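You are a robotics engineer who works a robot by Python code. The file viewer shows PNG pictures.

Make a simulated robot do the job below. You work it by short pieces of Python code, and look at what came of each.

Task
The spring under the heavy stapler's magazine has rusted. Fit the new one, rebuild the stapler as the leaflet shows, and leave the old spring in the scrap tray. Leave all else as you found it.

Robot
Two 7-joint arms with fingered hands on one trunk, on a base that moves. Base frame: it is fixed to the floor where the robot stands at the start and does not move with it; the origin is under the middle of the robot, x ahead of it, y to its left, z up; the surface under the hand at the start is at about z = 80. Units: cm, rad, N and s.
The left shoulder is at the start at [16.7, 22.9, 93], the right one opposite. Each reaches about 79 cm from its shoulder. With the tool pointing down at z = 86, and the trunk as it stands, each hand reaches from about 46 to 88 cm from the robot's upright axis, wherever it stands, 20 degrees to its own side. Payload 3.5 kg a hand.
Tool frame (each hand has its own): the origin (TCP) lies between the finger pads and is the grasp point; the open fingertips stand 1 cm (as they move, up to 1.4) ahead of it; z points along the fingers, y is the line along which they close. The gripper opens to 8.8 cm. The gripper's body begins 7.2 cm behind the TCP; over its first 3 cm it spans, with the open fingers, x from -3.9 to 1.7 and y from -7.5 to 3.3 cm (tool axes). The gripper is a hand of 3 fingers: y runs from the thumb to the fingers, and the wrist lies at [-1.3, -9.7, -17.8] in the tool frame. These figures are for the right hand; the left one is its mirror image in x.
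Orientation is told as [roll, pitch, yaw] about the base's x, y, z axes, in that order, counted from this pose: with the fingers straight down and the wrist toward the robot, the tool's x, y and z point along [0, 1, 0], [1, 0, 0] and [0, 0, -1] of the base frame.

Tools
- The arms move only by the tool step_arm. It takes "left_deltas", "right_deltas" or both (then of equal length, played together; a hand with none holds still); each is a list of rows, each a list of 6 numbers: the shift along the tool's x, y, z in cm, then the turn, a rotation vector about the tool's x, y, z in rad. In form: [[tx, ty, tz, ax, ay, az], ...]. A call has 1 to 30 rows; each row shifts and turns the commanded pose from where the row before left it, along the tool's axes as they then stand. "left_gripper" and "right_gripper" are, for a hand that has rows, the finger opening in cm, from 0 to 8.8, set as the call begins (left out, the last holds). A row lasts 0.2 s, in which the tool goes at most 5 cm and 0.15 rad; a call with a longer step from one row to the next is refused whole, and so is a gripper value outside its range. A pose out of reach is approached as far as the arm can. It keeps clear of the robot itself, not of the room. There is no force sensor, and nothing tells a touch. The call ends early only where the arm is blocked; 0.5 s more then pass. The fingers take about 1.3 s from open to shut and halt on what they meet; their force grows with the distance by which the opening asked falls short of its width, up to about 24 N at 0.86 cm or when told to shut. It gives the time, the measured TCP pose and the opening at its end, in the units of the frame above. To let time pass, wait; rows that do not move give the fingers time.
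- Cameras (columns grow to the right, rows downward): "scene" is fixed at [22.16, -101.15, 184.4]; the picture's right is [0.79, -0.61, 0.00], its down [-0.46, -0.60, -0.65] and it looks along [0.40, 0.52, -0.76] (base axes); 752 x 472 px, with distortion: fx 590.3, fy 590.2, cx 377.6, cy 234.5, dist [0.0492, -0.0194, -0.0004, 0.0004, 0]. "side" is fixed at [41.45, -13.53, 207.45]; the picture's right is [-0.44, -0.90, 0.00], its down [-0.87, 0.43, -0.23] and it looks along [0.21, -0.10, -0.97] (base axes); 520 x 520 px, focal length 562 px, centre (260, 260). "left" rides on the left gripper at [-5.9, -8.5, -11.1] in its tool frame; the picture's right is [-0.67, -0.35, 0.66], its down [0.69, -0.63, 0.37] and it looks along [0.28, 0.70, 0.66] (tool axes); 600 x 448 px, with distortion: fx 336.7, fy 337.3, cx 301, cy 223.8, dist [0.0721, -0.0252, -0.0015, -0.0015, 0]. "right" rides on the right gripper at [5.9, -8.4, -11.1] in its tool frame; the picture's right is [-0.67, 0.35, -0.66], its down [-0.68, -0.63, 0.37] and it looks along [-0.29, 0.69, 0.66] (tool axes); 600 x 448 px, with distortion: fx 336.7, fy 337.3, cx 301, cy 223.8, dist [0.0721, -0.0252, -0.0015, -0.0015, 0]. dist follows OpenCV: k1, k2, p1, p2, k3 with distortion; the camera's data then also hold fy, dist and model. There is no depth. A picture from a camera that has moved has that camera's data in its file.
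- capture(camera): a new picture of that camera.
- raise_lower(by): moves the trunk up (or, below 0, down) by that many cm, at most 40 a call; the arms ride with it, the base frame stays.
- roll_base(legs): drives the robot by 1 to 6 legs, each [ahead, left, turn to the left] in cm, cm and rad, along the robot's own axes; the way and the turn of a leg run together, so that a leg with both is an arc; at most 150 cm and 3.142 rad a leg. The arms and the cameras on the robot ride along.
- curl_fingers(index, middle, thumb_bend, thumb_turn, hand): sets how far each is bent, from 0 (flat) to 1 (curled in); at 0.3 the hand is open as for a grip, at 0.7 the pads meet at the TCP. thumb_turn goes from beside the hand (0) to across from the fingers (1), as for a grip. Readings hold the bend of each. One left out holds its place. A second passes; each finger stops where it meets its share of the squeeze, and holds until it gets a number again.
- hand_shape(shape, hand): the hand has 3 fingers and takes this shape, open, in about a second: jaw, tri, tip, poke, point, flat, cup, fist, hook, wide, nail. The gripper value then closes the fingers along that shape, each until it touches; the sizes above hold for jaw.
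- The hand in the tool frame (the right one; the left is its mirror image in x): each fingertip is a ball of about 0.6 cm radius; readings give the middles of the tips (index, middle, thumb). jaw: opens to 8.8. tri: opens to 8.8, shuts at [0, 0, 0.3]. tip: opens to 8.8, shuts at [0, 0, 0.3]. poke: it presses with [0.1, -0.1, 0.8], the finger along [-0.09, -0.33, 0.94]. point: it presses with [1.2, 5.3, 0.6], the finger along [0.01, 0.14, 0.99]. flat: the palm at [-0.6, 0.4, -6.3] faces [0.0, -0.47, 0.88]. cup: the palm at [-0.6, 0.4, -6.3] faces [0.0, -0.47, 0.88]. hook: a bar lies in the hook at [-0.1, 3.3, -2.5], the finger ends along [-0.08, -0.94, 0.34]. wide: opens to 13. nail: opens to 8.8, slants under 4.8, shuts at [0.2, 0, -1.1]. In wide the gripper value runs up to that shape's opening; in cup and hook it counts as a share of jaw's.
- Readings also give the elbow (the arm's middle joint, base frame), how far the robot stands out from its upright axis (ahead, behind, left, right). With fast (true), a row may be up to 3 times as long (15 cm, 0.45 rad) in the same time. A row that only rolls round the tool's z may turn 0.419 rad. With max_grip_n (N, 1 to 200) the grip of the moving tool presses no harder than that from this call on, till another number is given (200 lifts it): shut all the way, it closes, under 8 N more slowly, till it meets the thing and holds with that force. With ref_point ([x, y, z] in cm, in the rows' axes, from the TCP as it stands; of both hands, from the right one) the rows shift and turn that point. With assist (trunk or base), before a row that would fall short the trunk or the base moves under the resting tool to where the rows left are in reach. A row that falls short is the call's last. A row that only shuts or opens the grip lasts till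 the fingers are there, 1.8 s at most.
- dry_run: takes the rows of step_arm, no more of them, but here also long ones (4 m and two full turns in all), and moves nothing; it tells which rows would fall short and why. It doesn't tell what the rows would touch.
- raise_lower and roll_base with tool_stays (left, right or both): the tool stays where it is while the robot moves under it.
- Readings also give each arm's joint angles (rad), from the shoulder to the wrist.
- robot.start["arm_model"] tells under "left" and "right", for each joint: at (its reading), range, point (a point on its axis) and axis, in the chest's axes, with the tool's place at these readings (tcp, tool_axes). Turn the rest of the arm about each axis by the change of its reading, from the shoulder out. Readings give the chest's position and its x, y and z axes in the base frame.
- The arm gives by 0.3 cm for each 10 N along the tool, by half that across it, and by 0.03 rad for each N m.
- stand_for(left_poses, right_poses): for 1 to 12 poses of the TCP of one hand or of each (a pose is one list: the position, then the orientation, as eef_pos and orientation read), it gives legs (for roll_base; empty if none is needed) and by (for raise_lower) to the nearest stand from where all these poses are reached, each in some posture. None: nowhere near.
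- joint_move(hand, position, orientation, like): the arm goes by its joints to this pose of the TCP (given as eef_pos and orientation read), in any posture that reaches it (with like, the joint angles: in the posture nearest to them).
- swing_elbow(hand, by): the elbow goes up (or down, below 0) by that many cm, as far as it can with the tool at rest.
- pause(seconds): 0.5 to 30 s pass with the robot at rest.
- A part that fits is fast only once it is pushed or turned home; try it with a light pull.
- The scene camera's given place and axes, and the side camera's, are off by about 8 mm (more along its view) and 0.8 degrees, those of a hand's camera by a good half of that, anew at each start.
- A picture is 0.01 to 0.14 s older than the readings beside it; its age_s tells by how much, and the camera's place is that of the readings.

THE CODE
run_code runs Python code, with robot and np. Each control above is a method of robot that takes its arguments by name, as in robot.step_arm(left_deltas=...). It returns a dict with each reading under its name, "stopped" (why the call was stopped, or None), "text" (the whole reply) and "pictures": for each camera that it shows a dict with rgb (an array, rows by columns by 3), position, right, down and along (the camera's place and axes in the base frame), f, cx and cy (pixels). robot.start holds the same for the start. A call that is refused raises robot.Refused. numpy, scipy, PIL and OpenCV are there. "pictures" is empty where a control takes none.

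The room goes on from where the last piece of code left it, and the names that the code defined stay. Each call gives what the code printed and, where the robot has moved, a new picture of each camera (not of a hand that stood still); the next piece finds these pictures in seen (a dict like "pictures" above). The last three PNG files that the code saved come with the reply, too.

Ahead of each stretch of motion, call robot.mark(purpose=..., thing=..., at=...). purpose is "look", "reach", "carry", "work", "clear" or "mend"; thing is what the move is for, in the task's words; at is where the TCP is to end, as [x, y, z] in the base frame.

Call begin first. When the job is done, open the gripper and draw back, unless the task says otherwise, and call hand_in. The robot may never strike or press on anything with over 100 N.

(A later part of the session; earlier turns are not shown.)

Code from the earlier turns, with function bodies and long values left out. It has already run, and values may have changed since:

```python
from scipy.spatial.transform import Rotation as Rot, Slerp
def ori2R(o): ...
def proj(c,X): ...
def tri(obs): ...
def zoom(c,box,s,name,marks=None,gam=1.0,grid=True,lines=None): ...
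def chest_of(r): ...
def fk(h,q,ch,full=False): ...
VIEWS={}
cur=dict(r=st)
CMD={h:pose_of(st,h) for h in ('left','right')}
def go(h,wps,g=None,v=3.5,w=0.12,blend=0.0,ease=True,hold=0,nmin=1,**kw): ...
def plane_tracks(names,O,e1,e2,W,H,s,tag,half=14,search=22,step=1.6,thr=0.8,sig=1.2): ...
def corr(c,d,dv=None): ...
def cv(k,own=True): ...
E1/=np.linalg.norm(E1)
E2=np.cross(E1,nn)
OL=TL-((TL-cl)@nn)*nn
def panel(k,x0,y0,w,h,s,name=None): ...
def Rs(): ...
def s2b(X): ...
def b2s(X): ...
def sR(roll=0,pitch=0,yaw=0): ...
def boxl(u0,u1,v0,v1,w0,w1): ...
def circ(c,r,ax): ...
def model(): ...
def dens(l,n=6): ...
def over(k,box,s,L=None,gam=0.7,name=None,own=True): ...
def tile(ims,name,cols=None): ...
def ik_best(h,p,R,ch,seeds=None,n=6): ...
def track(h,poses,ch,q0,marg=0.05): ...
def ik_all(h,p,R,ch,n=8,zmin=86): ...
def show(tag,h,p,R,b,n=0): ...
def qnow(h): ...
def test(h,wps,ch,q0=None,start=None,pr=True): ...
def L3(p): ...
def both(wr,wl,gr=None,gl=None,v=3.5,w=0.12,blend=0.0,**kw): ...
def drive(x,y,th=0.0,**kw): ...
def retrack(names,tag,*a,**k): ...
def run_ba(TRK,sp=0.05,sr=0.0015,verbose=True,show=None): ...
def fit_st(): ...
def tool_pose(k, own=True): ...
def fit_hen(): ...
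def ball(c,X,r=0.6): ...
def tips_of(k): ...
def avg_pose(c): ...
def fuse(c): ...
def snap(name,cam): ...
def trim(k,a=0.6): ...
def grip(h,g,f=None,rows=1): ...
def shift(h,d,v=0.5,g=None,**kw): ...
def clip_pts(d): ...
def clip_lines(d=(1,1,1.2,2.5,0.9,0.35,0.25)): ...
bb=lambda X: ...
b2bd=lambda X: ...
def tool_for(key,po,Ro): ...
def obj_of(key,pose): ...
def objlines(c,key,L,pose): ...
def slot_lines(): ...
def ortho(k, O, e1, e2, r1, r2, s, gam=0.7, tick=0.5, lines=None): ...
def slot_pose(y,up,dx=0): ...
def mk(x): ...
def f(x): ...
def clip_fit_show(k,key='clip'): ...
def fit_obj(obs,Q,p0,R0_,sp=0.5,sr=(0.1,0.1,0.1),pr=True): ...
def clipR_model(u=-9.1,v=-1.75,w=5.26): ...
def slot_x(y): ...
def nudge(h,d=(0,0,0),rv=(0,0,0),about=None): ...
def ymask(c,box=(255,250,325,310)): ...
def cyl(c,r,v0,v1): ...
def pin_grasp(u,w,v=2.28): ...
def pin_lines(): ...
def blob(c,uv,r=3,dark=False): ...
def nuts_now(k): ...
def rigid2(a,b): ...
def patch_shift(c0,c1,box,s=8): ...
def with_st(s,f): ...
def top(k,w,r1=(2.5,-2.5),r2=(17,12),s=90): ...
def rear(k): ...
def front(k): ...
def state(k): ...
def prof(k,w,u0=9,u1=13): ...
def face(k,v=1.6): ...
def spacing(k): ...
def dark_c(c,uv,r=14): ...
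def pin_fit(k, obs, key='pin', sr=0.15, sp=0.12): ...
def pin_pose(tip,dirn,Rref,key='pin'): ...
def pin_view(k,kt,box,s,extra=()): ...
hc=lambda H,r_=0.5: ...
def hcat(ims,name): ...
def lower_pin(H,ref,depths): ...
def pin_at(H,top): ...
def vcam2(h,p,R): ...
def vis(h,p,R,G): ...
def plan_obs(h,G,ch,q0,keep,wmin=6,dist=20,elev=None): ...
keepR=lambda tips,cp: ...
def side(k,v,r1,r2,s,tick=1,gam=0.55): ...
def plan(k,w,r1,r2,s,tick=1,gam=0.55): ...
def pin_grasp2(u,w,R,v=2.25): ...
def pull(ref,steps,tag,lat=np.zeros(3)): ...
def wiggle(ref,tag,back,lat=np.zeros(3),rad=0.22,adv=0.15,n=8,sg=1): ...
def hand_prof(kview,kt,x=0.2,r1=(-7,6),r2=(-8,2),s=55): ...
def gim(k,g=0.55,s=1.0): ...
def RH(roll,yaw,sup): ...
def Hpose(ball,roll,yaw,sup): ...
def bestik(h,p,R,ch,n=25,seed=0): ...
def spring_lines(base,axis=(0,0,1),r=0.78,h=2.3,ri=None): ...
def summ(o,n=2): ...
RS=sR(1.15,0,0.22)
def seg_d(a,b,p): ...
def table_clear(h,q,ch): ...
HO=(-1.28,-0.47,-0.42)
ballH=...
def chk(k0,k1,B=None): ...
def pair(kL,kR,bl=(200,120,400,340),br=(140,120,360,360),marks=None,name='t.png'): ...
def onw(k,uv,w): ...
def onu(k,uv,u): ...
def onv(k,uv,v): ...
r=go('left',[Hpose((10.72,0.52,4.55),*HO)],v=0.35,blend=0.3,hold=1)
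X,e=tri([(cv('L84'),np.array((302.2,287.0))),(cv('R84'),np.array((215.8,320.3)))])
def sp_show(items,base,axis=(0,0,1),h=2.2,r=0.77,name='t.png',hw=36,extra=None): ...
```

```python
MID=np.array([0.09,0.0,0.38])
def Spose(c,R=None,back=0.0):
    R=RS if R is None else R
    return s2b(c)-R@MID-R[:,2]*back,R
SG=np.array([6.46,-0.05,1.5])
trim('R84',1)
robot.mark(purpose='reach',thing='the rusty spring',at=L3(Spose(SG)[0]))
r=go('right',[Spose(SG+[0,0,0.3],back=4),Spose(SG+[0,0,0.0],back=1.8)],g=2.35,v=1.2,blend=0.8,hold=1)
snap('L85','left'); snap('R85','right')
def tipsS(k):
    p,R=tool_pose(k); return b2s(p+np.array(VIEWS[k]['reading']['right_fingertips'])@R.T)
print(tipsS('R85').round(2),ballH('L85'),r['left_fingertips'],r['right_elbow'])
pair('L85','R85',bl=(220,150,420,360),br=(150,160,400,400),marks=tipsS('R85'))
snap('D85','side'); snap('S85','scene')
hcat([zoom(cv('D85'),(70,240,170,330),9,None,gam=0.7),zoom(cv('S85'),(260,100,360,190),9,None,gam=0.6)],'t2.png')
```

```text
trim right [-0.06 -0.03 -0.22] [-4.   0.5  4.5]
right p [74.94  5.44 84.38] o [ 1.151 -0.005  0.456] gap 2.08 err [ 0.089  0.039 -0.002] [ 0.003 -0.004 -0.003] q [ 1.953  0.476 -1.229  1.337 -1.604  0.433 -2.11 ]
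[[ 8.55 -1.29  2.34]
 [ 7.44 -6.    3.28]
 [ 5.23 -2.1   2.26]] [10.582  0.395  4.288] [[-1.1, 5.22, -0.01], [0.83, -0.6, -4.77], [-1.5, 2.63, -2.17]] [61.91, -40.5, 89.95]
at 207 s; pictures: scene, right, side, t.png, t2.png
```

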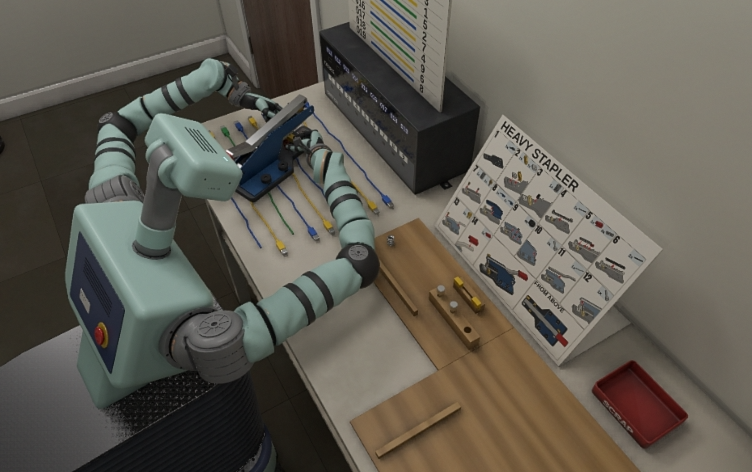

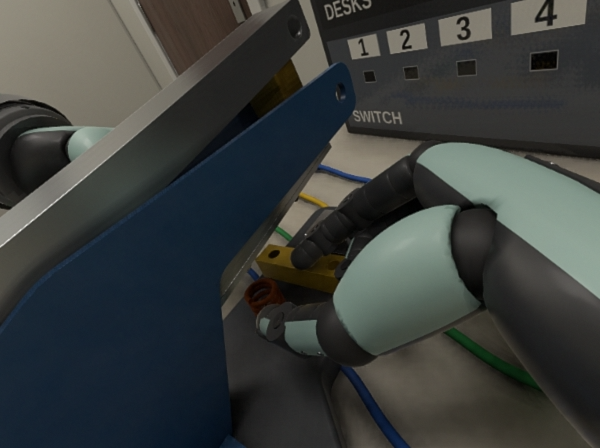

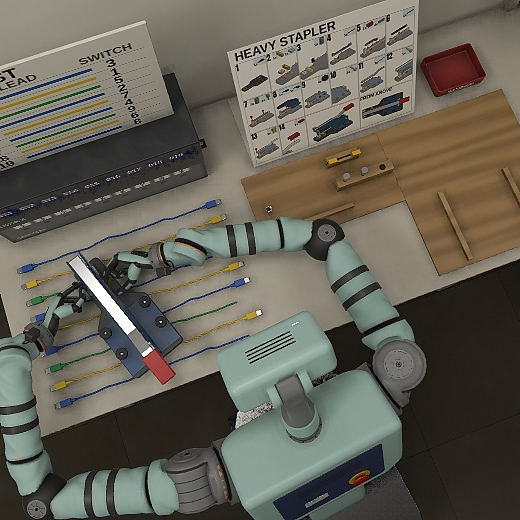

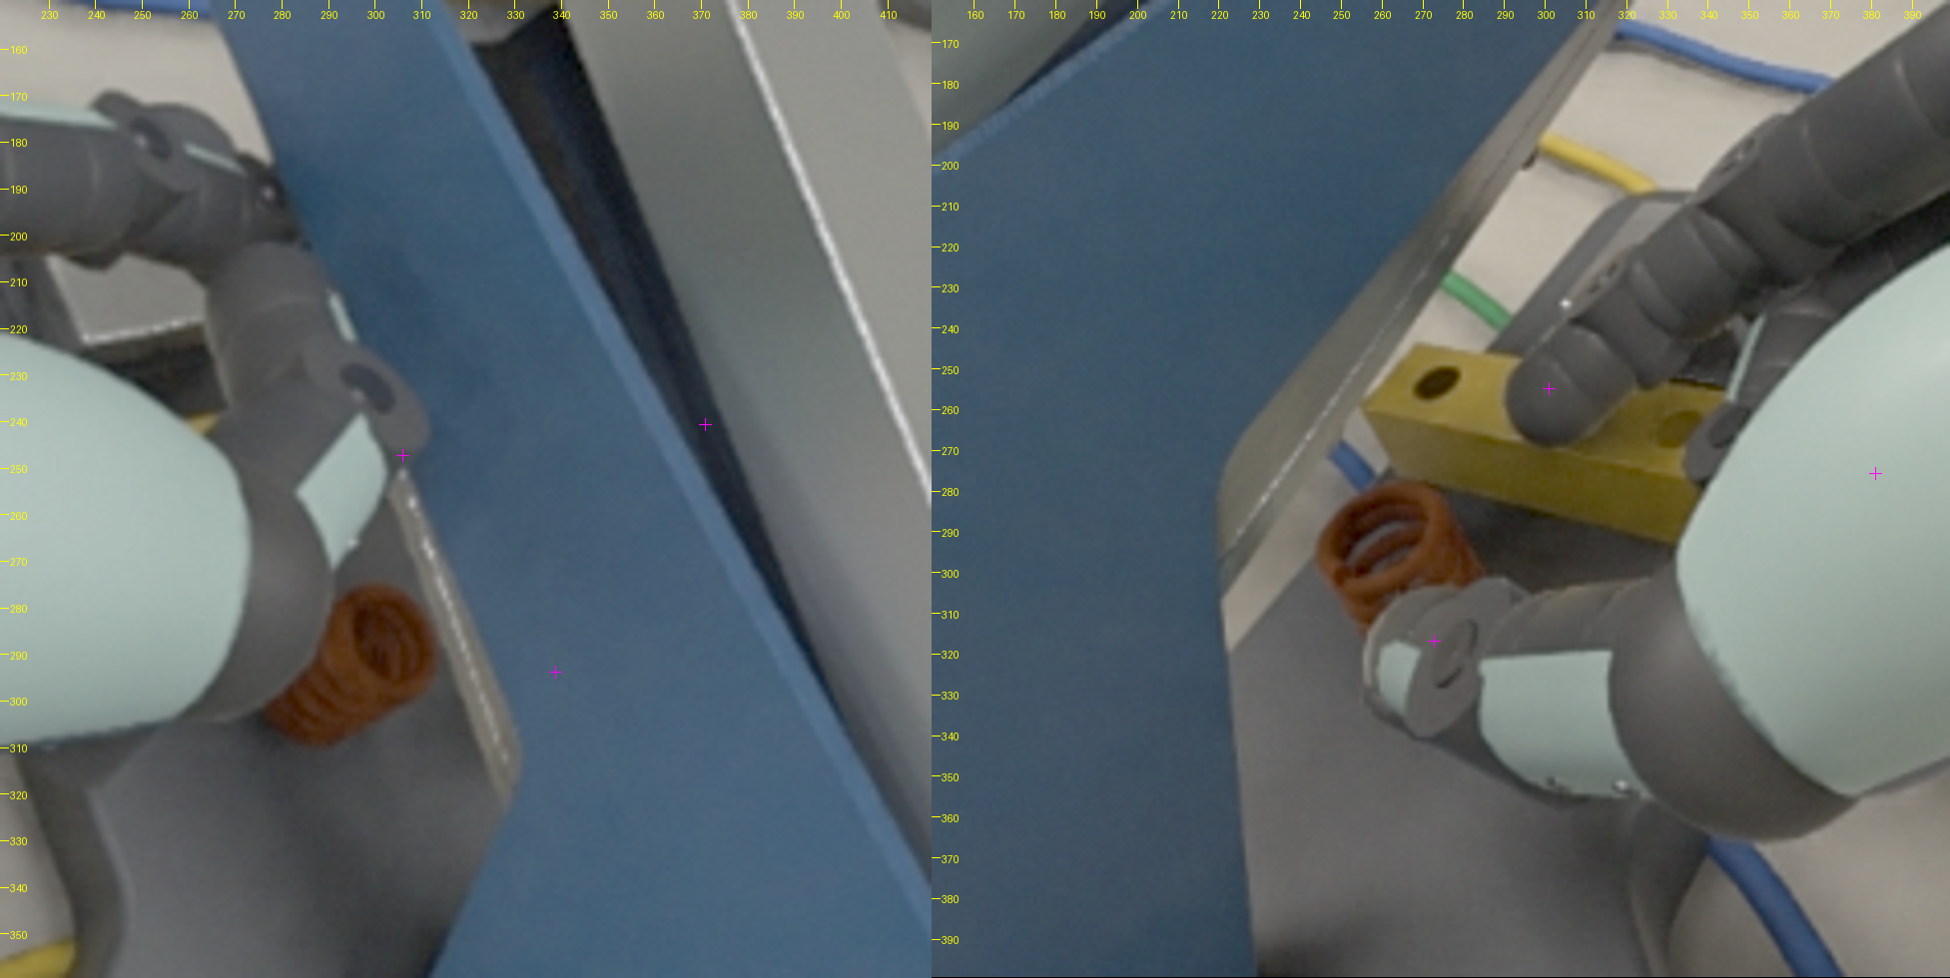

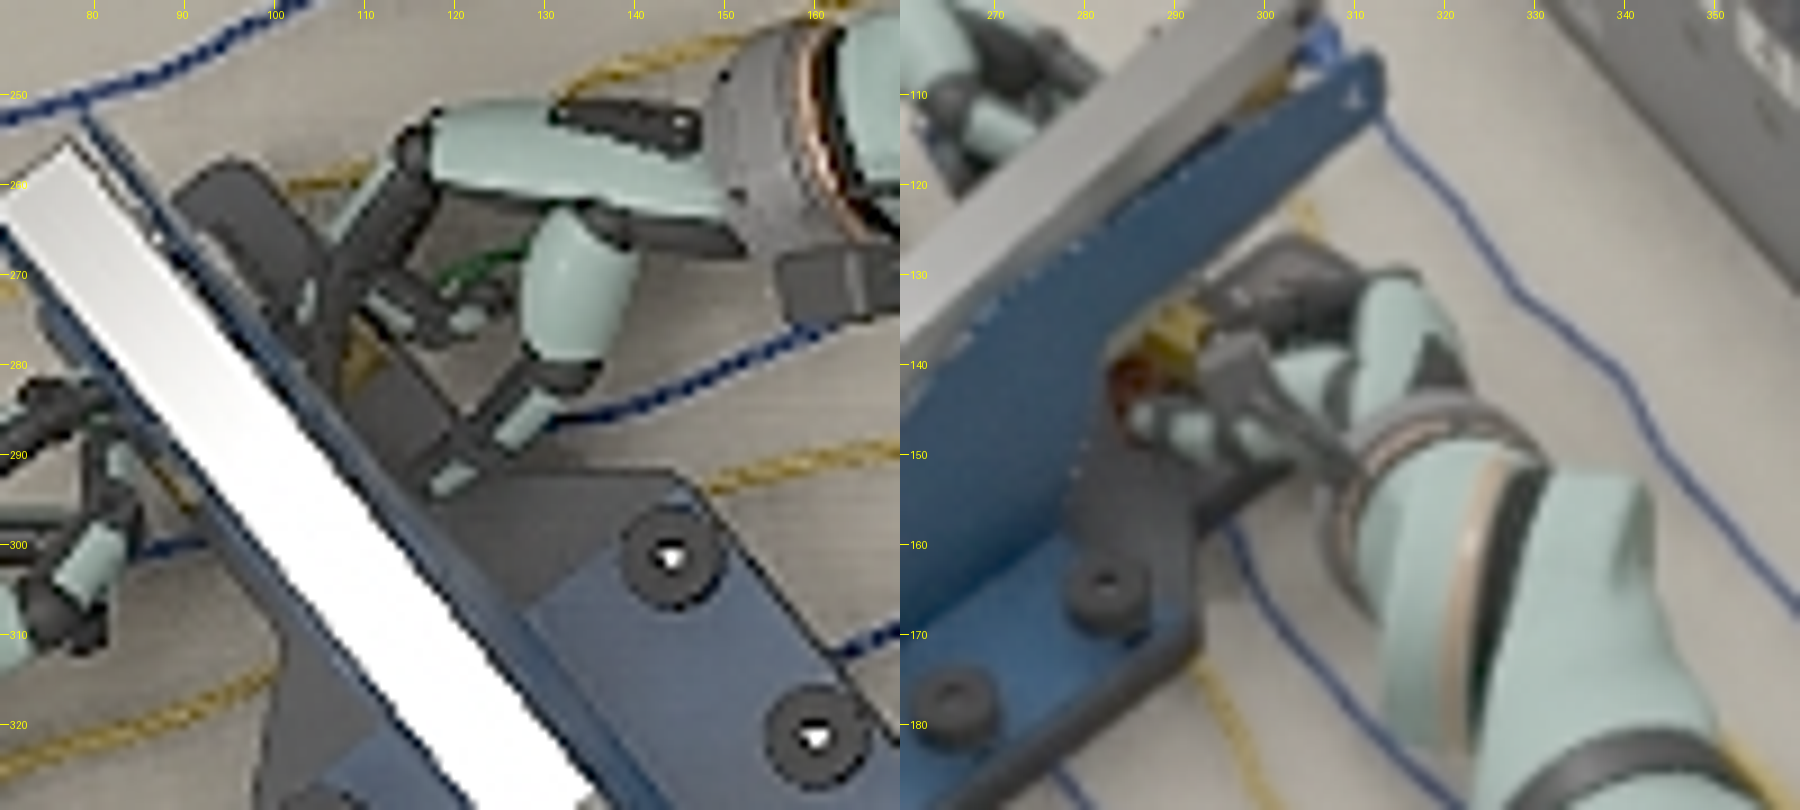

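```python
a=zoom(cv('L81'),(425,85,535,235),6.4,None,gam=0.5); b=zoom(cv('R84'),(250,170,410,370),4.8,None,gam=0.5)
hcat([a,b],'t.png')
p,R=tool_pose('R81'); print(R.T@(cv('L81')['position']-p))
p,R=tool_pose('R85'); print(R.T@(cv('D85')['position']-p))
hcat([hand_prof('D85','R85',x=-0.9,r1=(-6,7),r2=(-9,2),s=60),hand_prof('L81','R81',x=-0.9,r1=(-6,7),r2=(-9,2),s=60)],'t2.png')
```

```text
[15.782  1.599 13.877]
[111.283 -38.003 -52.576]
at 207 s; pictures: t.png, t2.png
```

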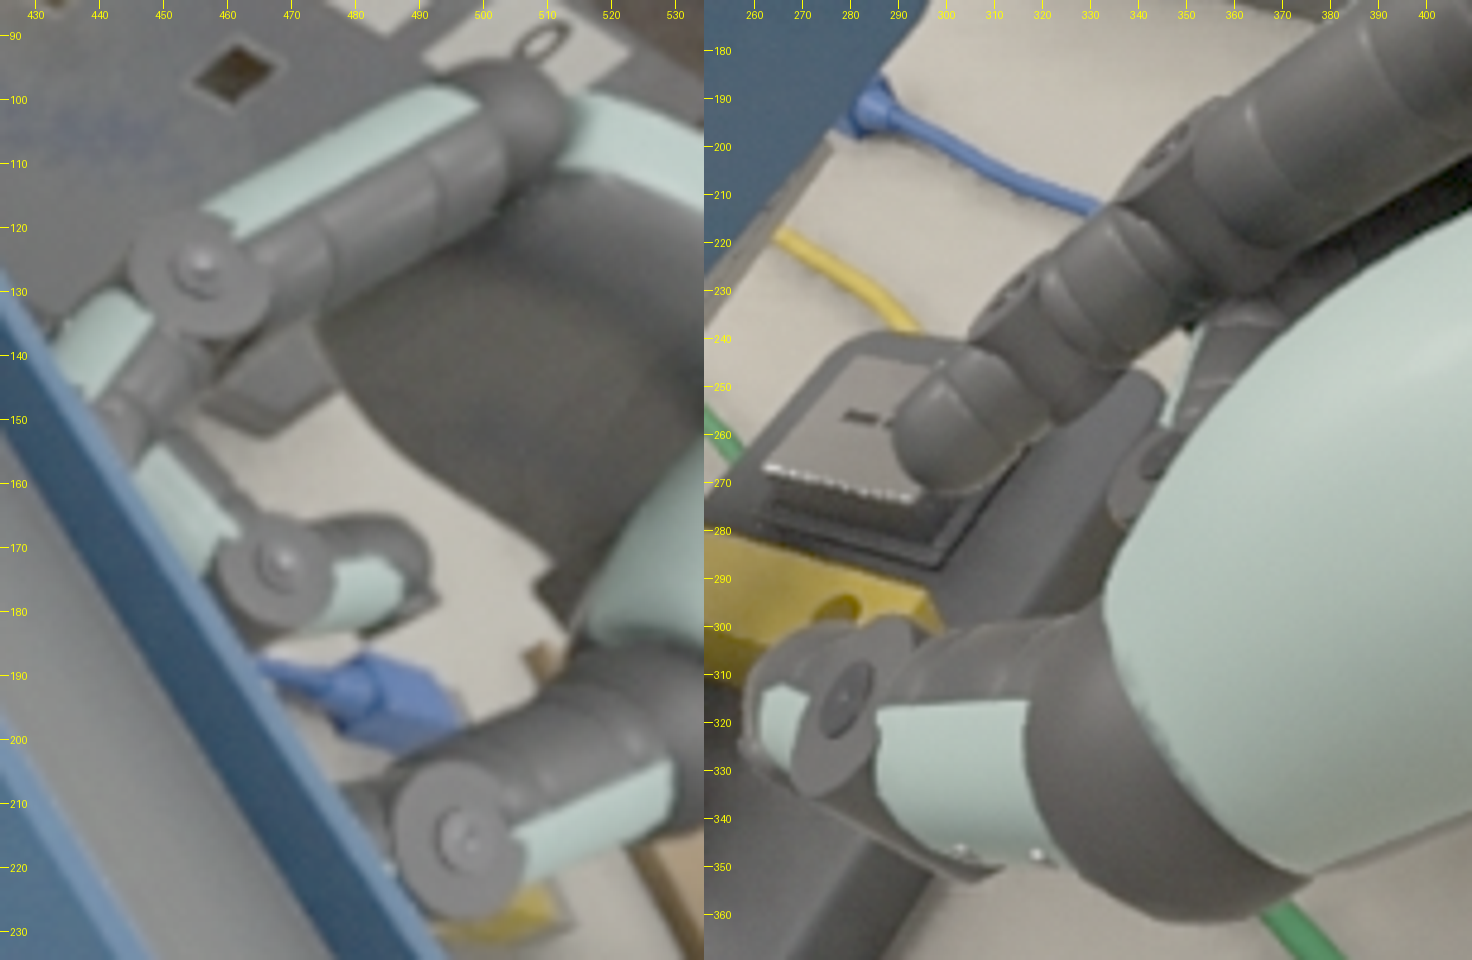

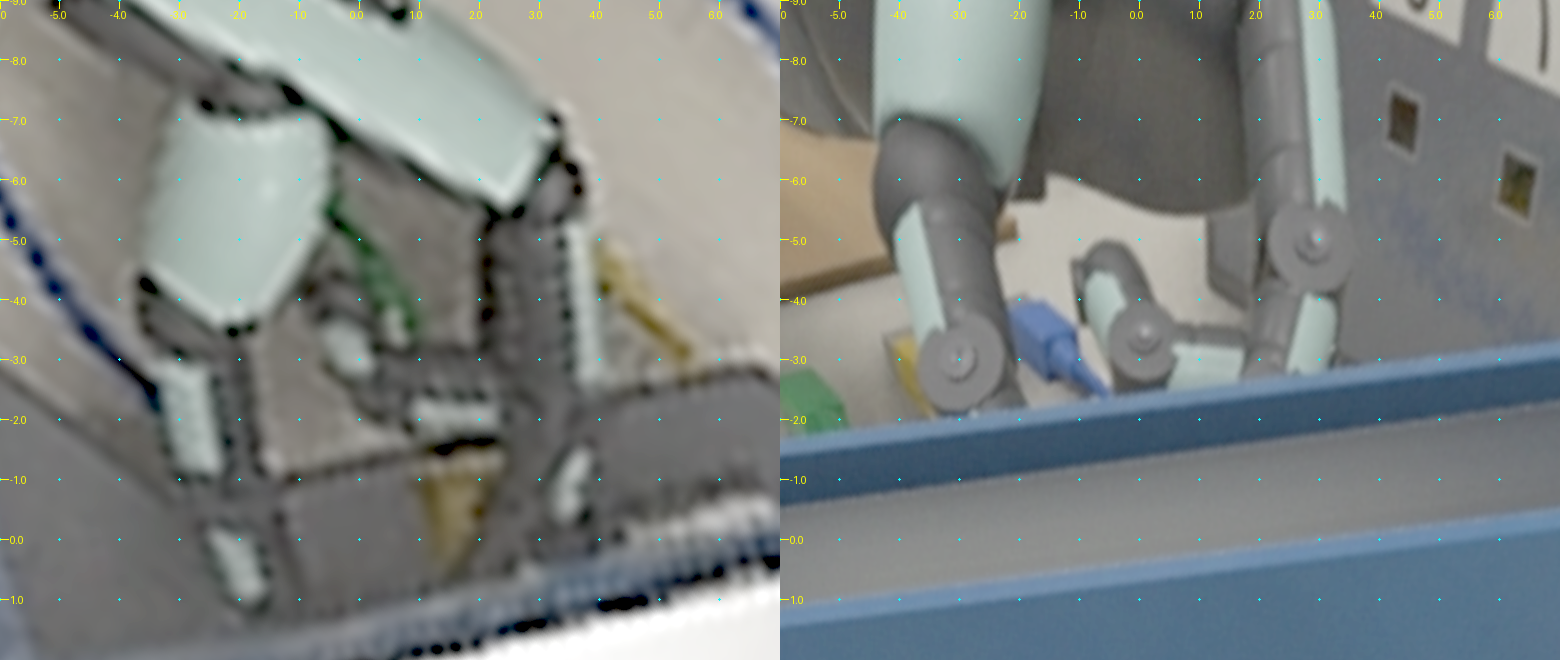

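```python
RS=sR(1.08,0,0.22)@Rot.from_euler('z',-0.05).as_matrix()
SG=np.array([6.46,-0.05,1.5])
trim('R85',0.8)
r=go('right',[Spose(SG+[0,0,0.03],back=0.9),Spose(SG)],v=0.5,blend=0.3,hold=1)
snap('L86','left'); snap('R86','right')
print(tipsS('R86').round(2),ballH('L86'),r['left_fingertips'],r['right_fingertips'])
print('left view',patch_shift(VIEWS['L85'],VIEWS['L86'],(245,70,290,125)),patch_shift(VIEWS['L85'],VIEWS['L86'],(310,45,370,100)),patch_shift(VIEWS['L85'],VIEWS['L86'],(280,280,305,312)))
pair('L86','R86',bl=(250,220,370,340),br=(190,180,400,400),marks=tipsS('R86'))
```

```text
trim right [0.08 0.01 0.09] [ 3.1 -3.2 -3.4]
right p [74.08  6.82 83.74] o [ 1.083 -0.036  0.481] gap 2.08 err [-0.043 -0.061  0.066] [-0.001  0.009 -0.002] q [ 1.988  0.435 -1.267  1.311 -1.646  0.436 -2.112]
[[ 8.11  0.34  1.6 ]
 [ 7.06 -4.34  2.77]
 [ 4.81 -0.56  1.41]] [10.681  0.366  4.353] [[-1.19, 5.28, -0.02], [0.83, -0.6, -4.77], [-1.5, 2.63, -2.17]] [[0.1, 1.69, 0.38], [-0.81, -0.4, -3.99], [0.01, -1.73, 0.34]]
left view [0.24 0.05 0.99] [0.81 0.21 0.98] [0.19 0.05 0.88]
at 209 s; pictures: scene, right, left, side, t.png
```

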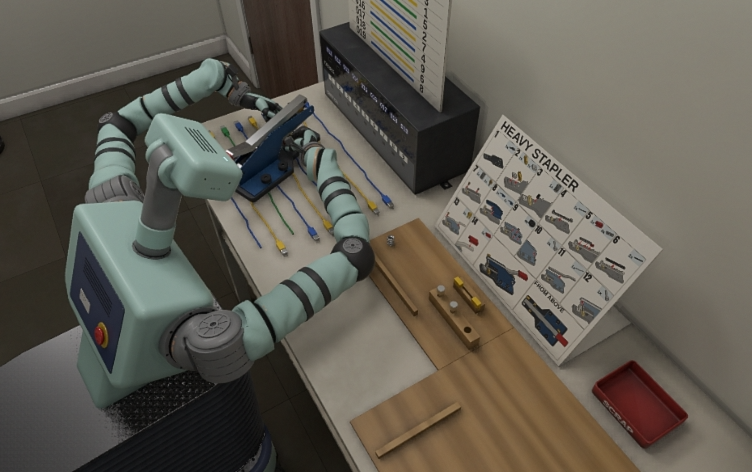

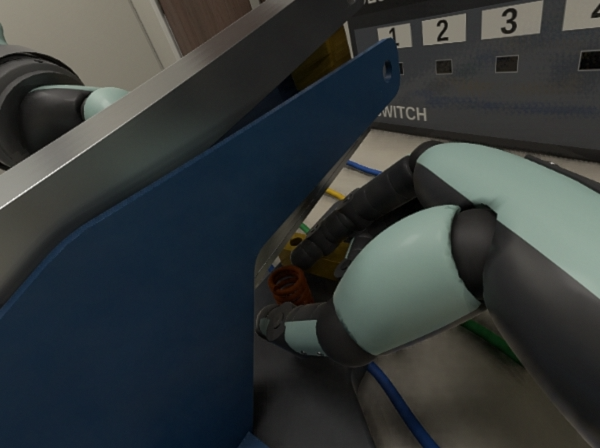

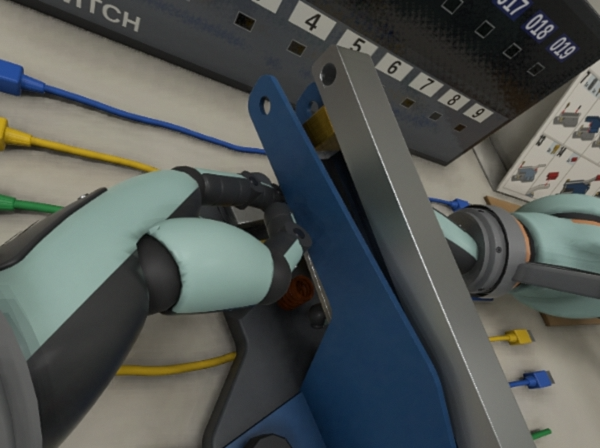

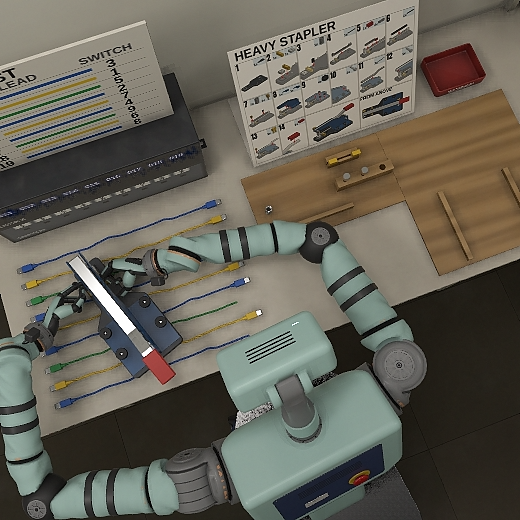

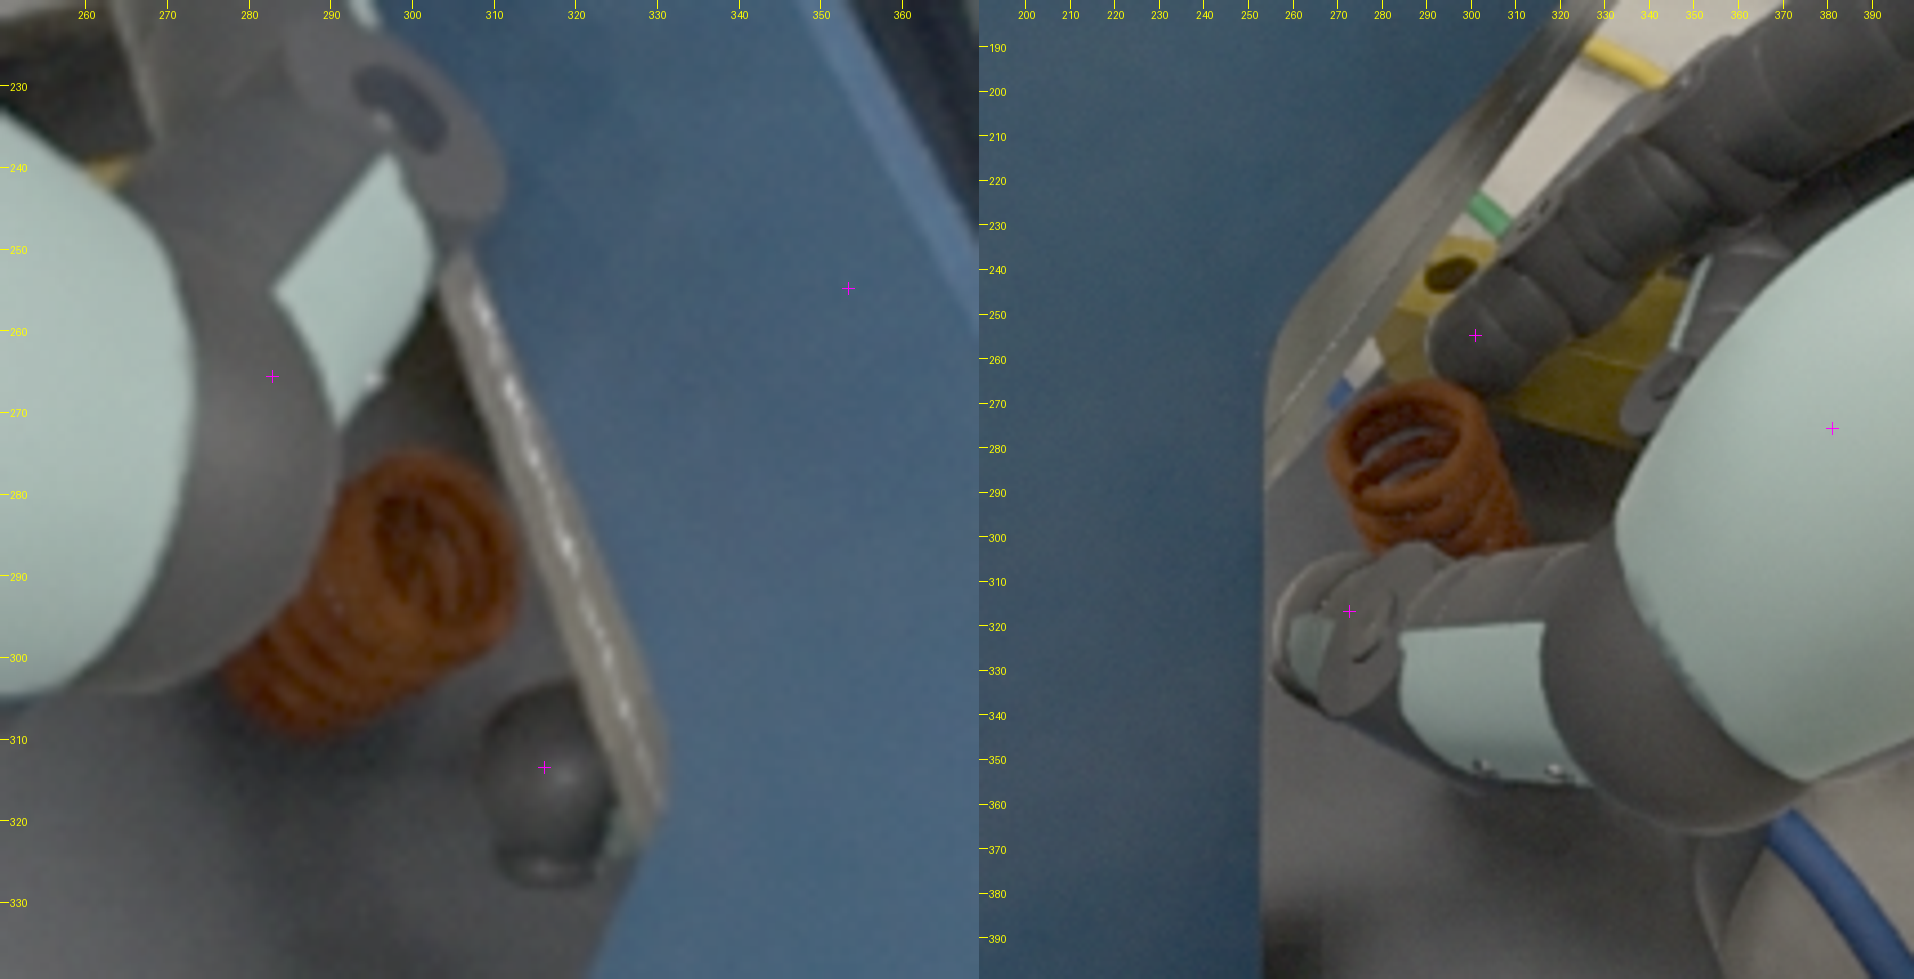

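```python
r=grip('right',0.0,8,rows=3)
snap('L87','left'); snap('R87','right')
print(tipsS('R87').round(2),r['right_finger_gap'])
G0=CMD['right']
robot.mark(purpose='carry',thing='the rusty spring',at=[87,-89.5,82.5])
r=shift('right',[0,0,0.6],v=0.3,hold=1)
snap('L88','left'); snap('R88','right')
print(tipsS('R88').round(2),r['right_finger_gap'],patch_shift(VIEWS['R87'],VIEWS['R88'],(272,266,302,296)))
tile([zoom(cv(k),(255,250,345,335),7,None,gam=0.5) for k in('L87','L88')]+[zoom(cv(k),(245,235,345,330),6.3,None,gam=0.5) for k in('R87','R88')],'t.png',2)
```

```text
right p [74.09  6.81 83.74] o [ 1.082 -0.036  0.482] gap 1.02 err [-0.033 -0.071  0.066] [-0.002  0.008 -0.001] q [ 1.988  0.436 -1.267  1.311 -1.646  0.436 -2.112]
tips [[0.06, 1.01, 0.23], [-0.76, -0.33, -4.6], [0.02, -1.17, 0.17]]
[[ 7.49  0.01  1.61]
 [ 7.25 -4.83  3.11]
 [ 5.39 -0.58  1.52]] 1.02
right p [74.08  6.8  84.44] o [ 1.082 -0.036  0.482] gap 1.04 err [-0.043 -0.081  0.166] [-0.002  0.008 -0.001] q [ 1.998  0.44  -1.262  1.311 -1.642  0.447 -2.112]
[[ 7.45 -0.04  2.3 ]
 [ 7.46 -5.11  3.85]
 [ 5.35 -0.64  2.21]] 1.04 [5.09 1.8  0.63]
at 211 s; pictures: scene, right, side, t.png
```

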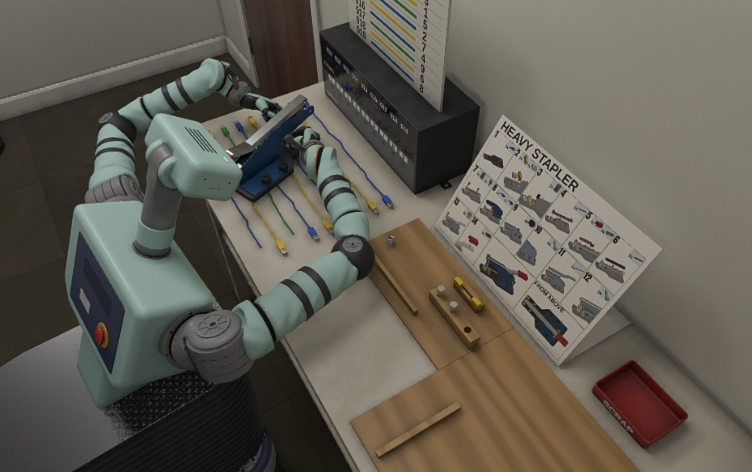

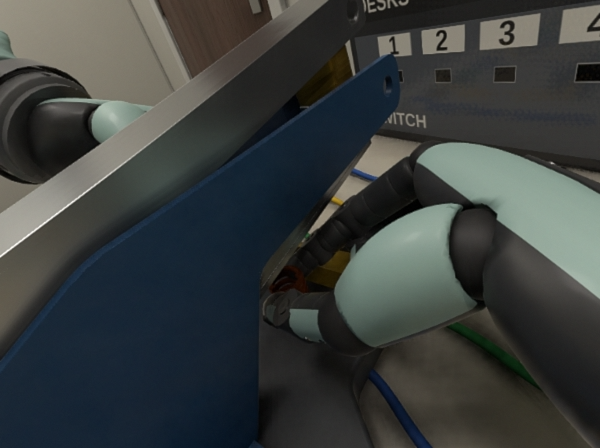

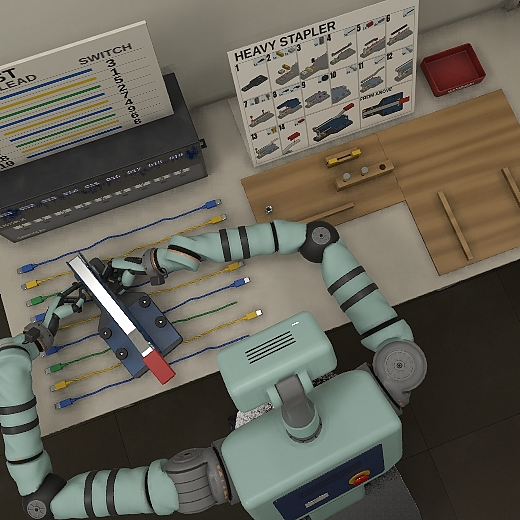

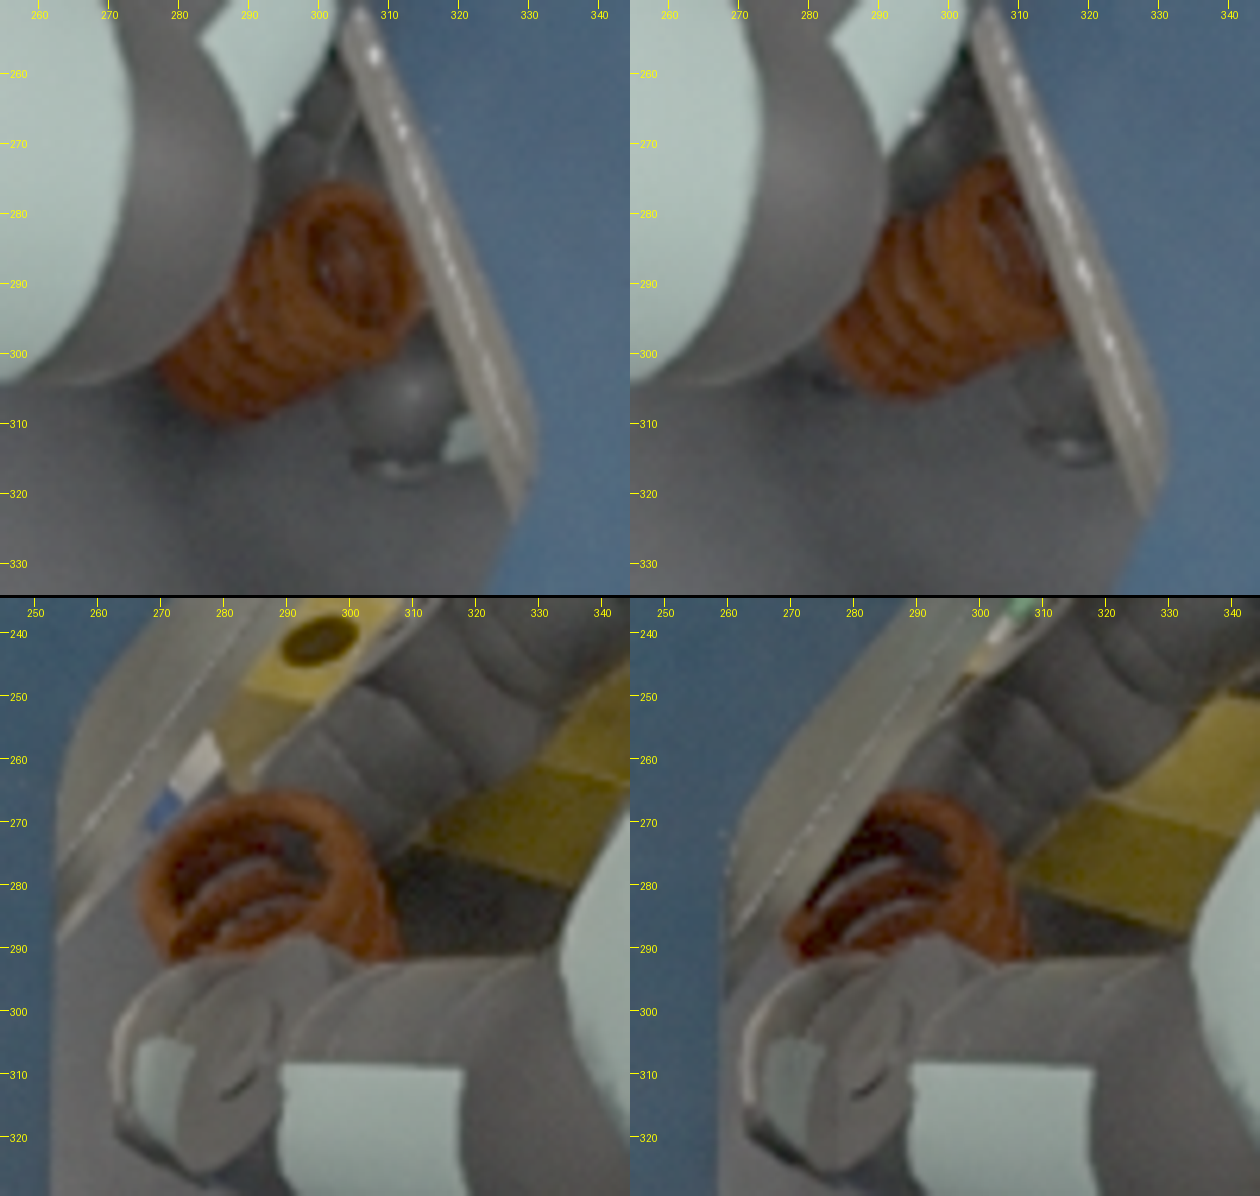

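```python
OUT=-RS[:,2].copy(); OUT[2]=0; OUT/=np.linalg.norm(OUT)
p,R=CMD['right']
r=go('right',[(p+[0,0,0.42],R),(p+[0,0,0.45]+OUT*0.6,R)],v=0.25,blend=0.0,hold=1)
snap('L89','left'); snap('R89','right')
print(tipsS('R89').round(2),r['right_finger_gap'],r['left_fingertips'])
print('left view',patch_shift(VIEWS['L86'],VIEWS['L89'],(245,70,290,125)),patch_shift(VIEWS['L86'],VIEWS['L89'],(310,45,370,100)),patch_shift(VIEWS['L86'],VIEWS['L89'],(302,90,320,120)))
hcat([zoom(cv('L89'),(255,250,345,335),10,None,gam=0.5),zoom(cv('R89'),(245,235,345,330),9,None,gam=0.5)],'t.png')
```

```text
right p [74.34  6.33 84.9 ] o [ 1.082 -0.036  0.482] gap 1.04 err [-0.049 -0.013  0.176] [-0.002  0.008 -0.001] q [ 1.998  0.454 -1.253  1.318 -1.627  0.459 -2.135]
[[ 7.64 -0.56  2.83]
 [ 7.65 -5.62  4.38]
 [ 5.54 -1.15  2.74]] 1.04 [[-1.15, 5.35, 0.1], [0.83, -0.6, -4.77], [-1.5, 2.63, -2.17]]
left view [-0.29  0.1   0.99] [0.05 0.07 0.99] [-0.12 -0.03  0.95]
at 213 s; pictures: scene, right, side, t.png
```

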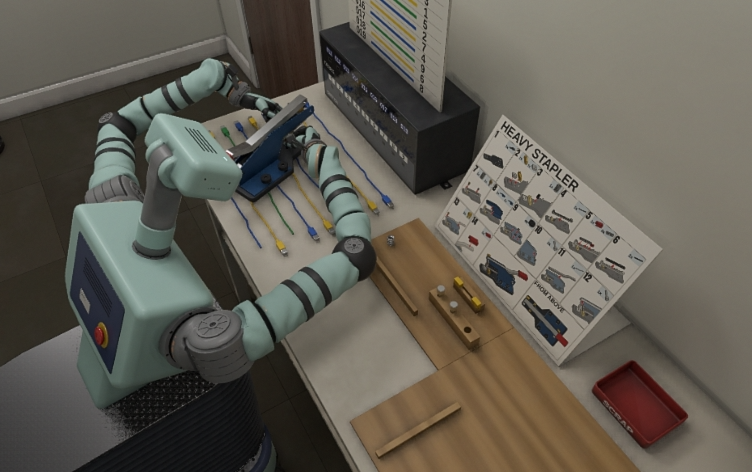

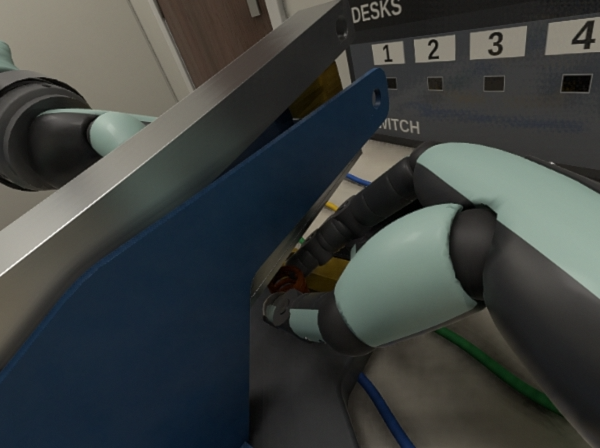

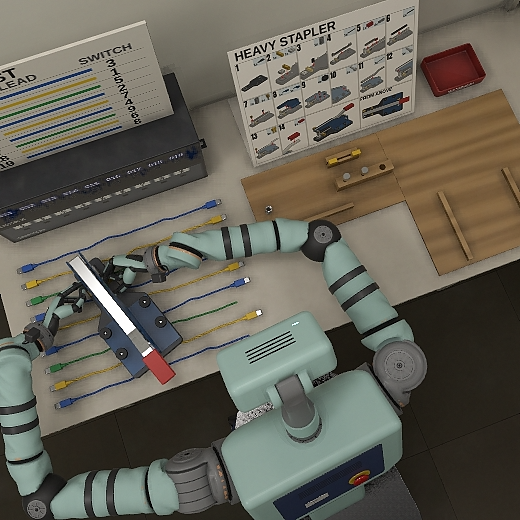

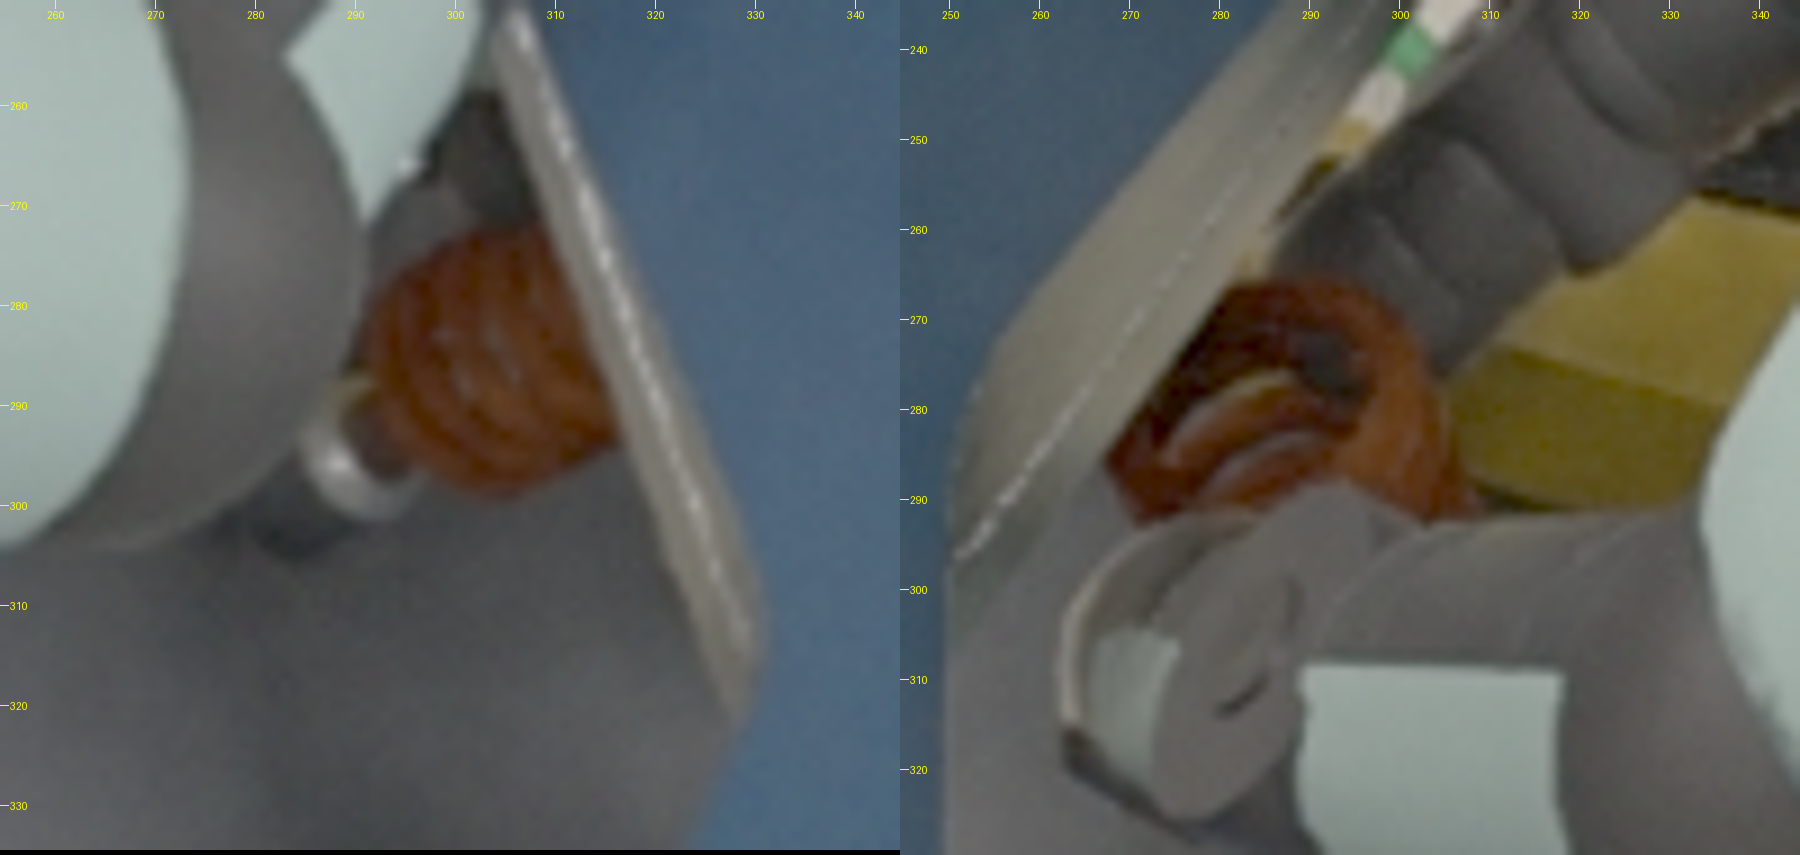

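```python
p,R=CMD['right']
r=go('right',[(p+OUT*2.0,R),(p+OUT*4.5+[0,0,0.6],R)],v=0.9,blend=0.5)
snap('L90','left'); snap('R90','right')
print(tipsS('R90').round(2),r['right_finger_gap'],r['left_fingertips'])
hcat([zoom(cv('L90'),(255,255,335,325),12,None,gam=0.5),zoom(cv('R90'),(180,235,345,360),7,None,gam=0.5)],'t.png')
print(OL,E1,E2,[ (OL+a*E1+b*E2).round(1) for a,b in[(0,0),(42.5,0),(0,33),(42.5,33)]])
NL=np.cross(E1,E2); 
def leaf_d(X):
    d=X-OL; a=np.clip(d@E1,0,43); b=np.clip(d@E2,0,34); return np.linalg.norm(d-a*E1-b*E2)
ch=chest_of(cur['r'])
for ori in ([0.7,0,-1.55],[0.7,0,-1.3],[0.6,0,-1.4]):
    R=ori2R(ori); p=np.array([87.3,-90.3,82.0]); q=test('right',[(np.array([72,-45,96]),ori2R([0.9,0,-0.4])),(p+[-3,1,9],R),(p,R)],ch,pr=False)
    pts=fk('right',q,ch,True); print(ori,q.round(2),np.linalg.norm(pts[0]-p).round(2),pts[3][3].round(0),pts[3][5].round(0),[round(leaf_d(p+R@np.array(t)),1) for t in [(5.9,-8.4,-11.1),(-1.3,-9.7,-17.8),(0,-3,-4),(0,0,0)]])
```

```text
right p [76.38  2.32 85.47] o [ 1.082 -0.036  0.482] gap 1.04 err [-0.005  0.01   0.146] [-0.002  0.008 -0.001] q [ 1.948  0.546 -1.189  1.349 -1.527  0.525 -2.309]
[[  8.64  -4.94   3.35]
 [  8.65 -10.     4.9 ]
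 [  6.55  -5.53   3.26]] 1.04 [[-1.09, 5.25, 0.07], [0.83, -0.6, -4.77], [-1.5, 2.63, -2.17]]
[103.103 -37.029 107.766] [-0.113 -0.994  0.   ] [-0.495  0.056 -0.867] [array([103.1, -37. , 107.8]), array([ 98.3, -79.3, 107.8]), array([ 86.8, -35.2,  79.2]), array([ 82. , -77.4,  79.2])]
[0.7, 0, -1.55] [ 1.74  1.41 -1.31  0.53 -2.06  0.88 -1.86] 0.0 [ 51. -65.  94.] [ 75. -81.  95.] [np.float64(6.2), np.float64(14.3), np.float64(9.1), np.float64(12.5)]
[0.7, 0, -1.3] [ 1.75  1.33 -1.31  0.22 -1.51  0.81 -2.56] 0.13 [ 52. -64.  93.] [ 73. -84.  95.] [np.float64(8.2), np.float64(16.8), np.float64(9.9), np.float64(12.5)]
[0.6, 0, -1.4] [ 1.79  1.37 -1.39  0.37 -1.79  0.89 -2.26] 0.82 [ 52. -64.  94.] [ 74. -82.  96.] [np.float64(6.4), np.float64(15.2), np.float64(9.5), np.float64(12.5)]
at 215 s; pictures: scene, right, side, t.png
```

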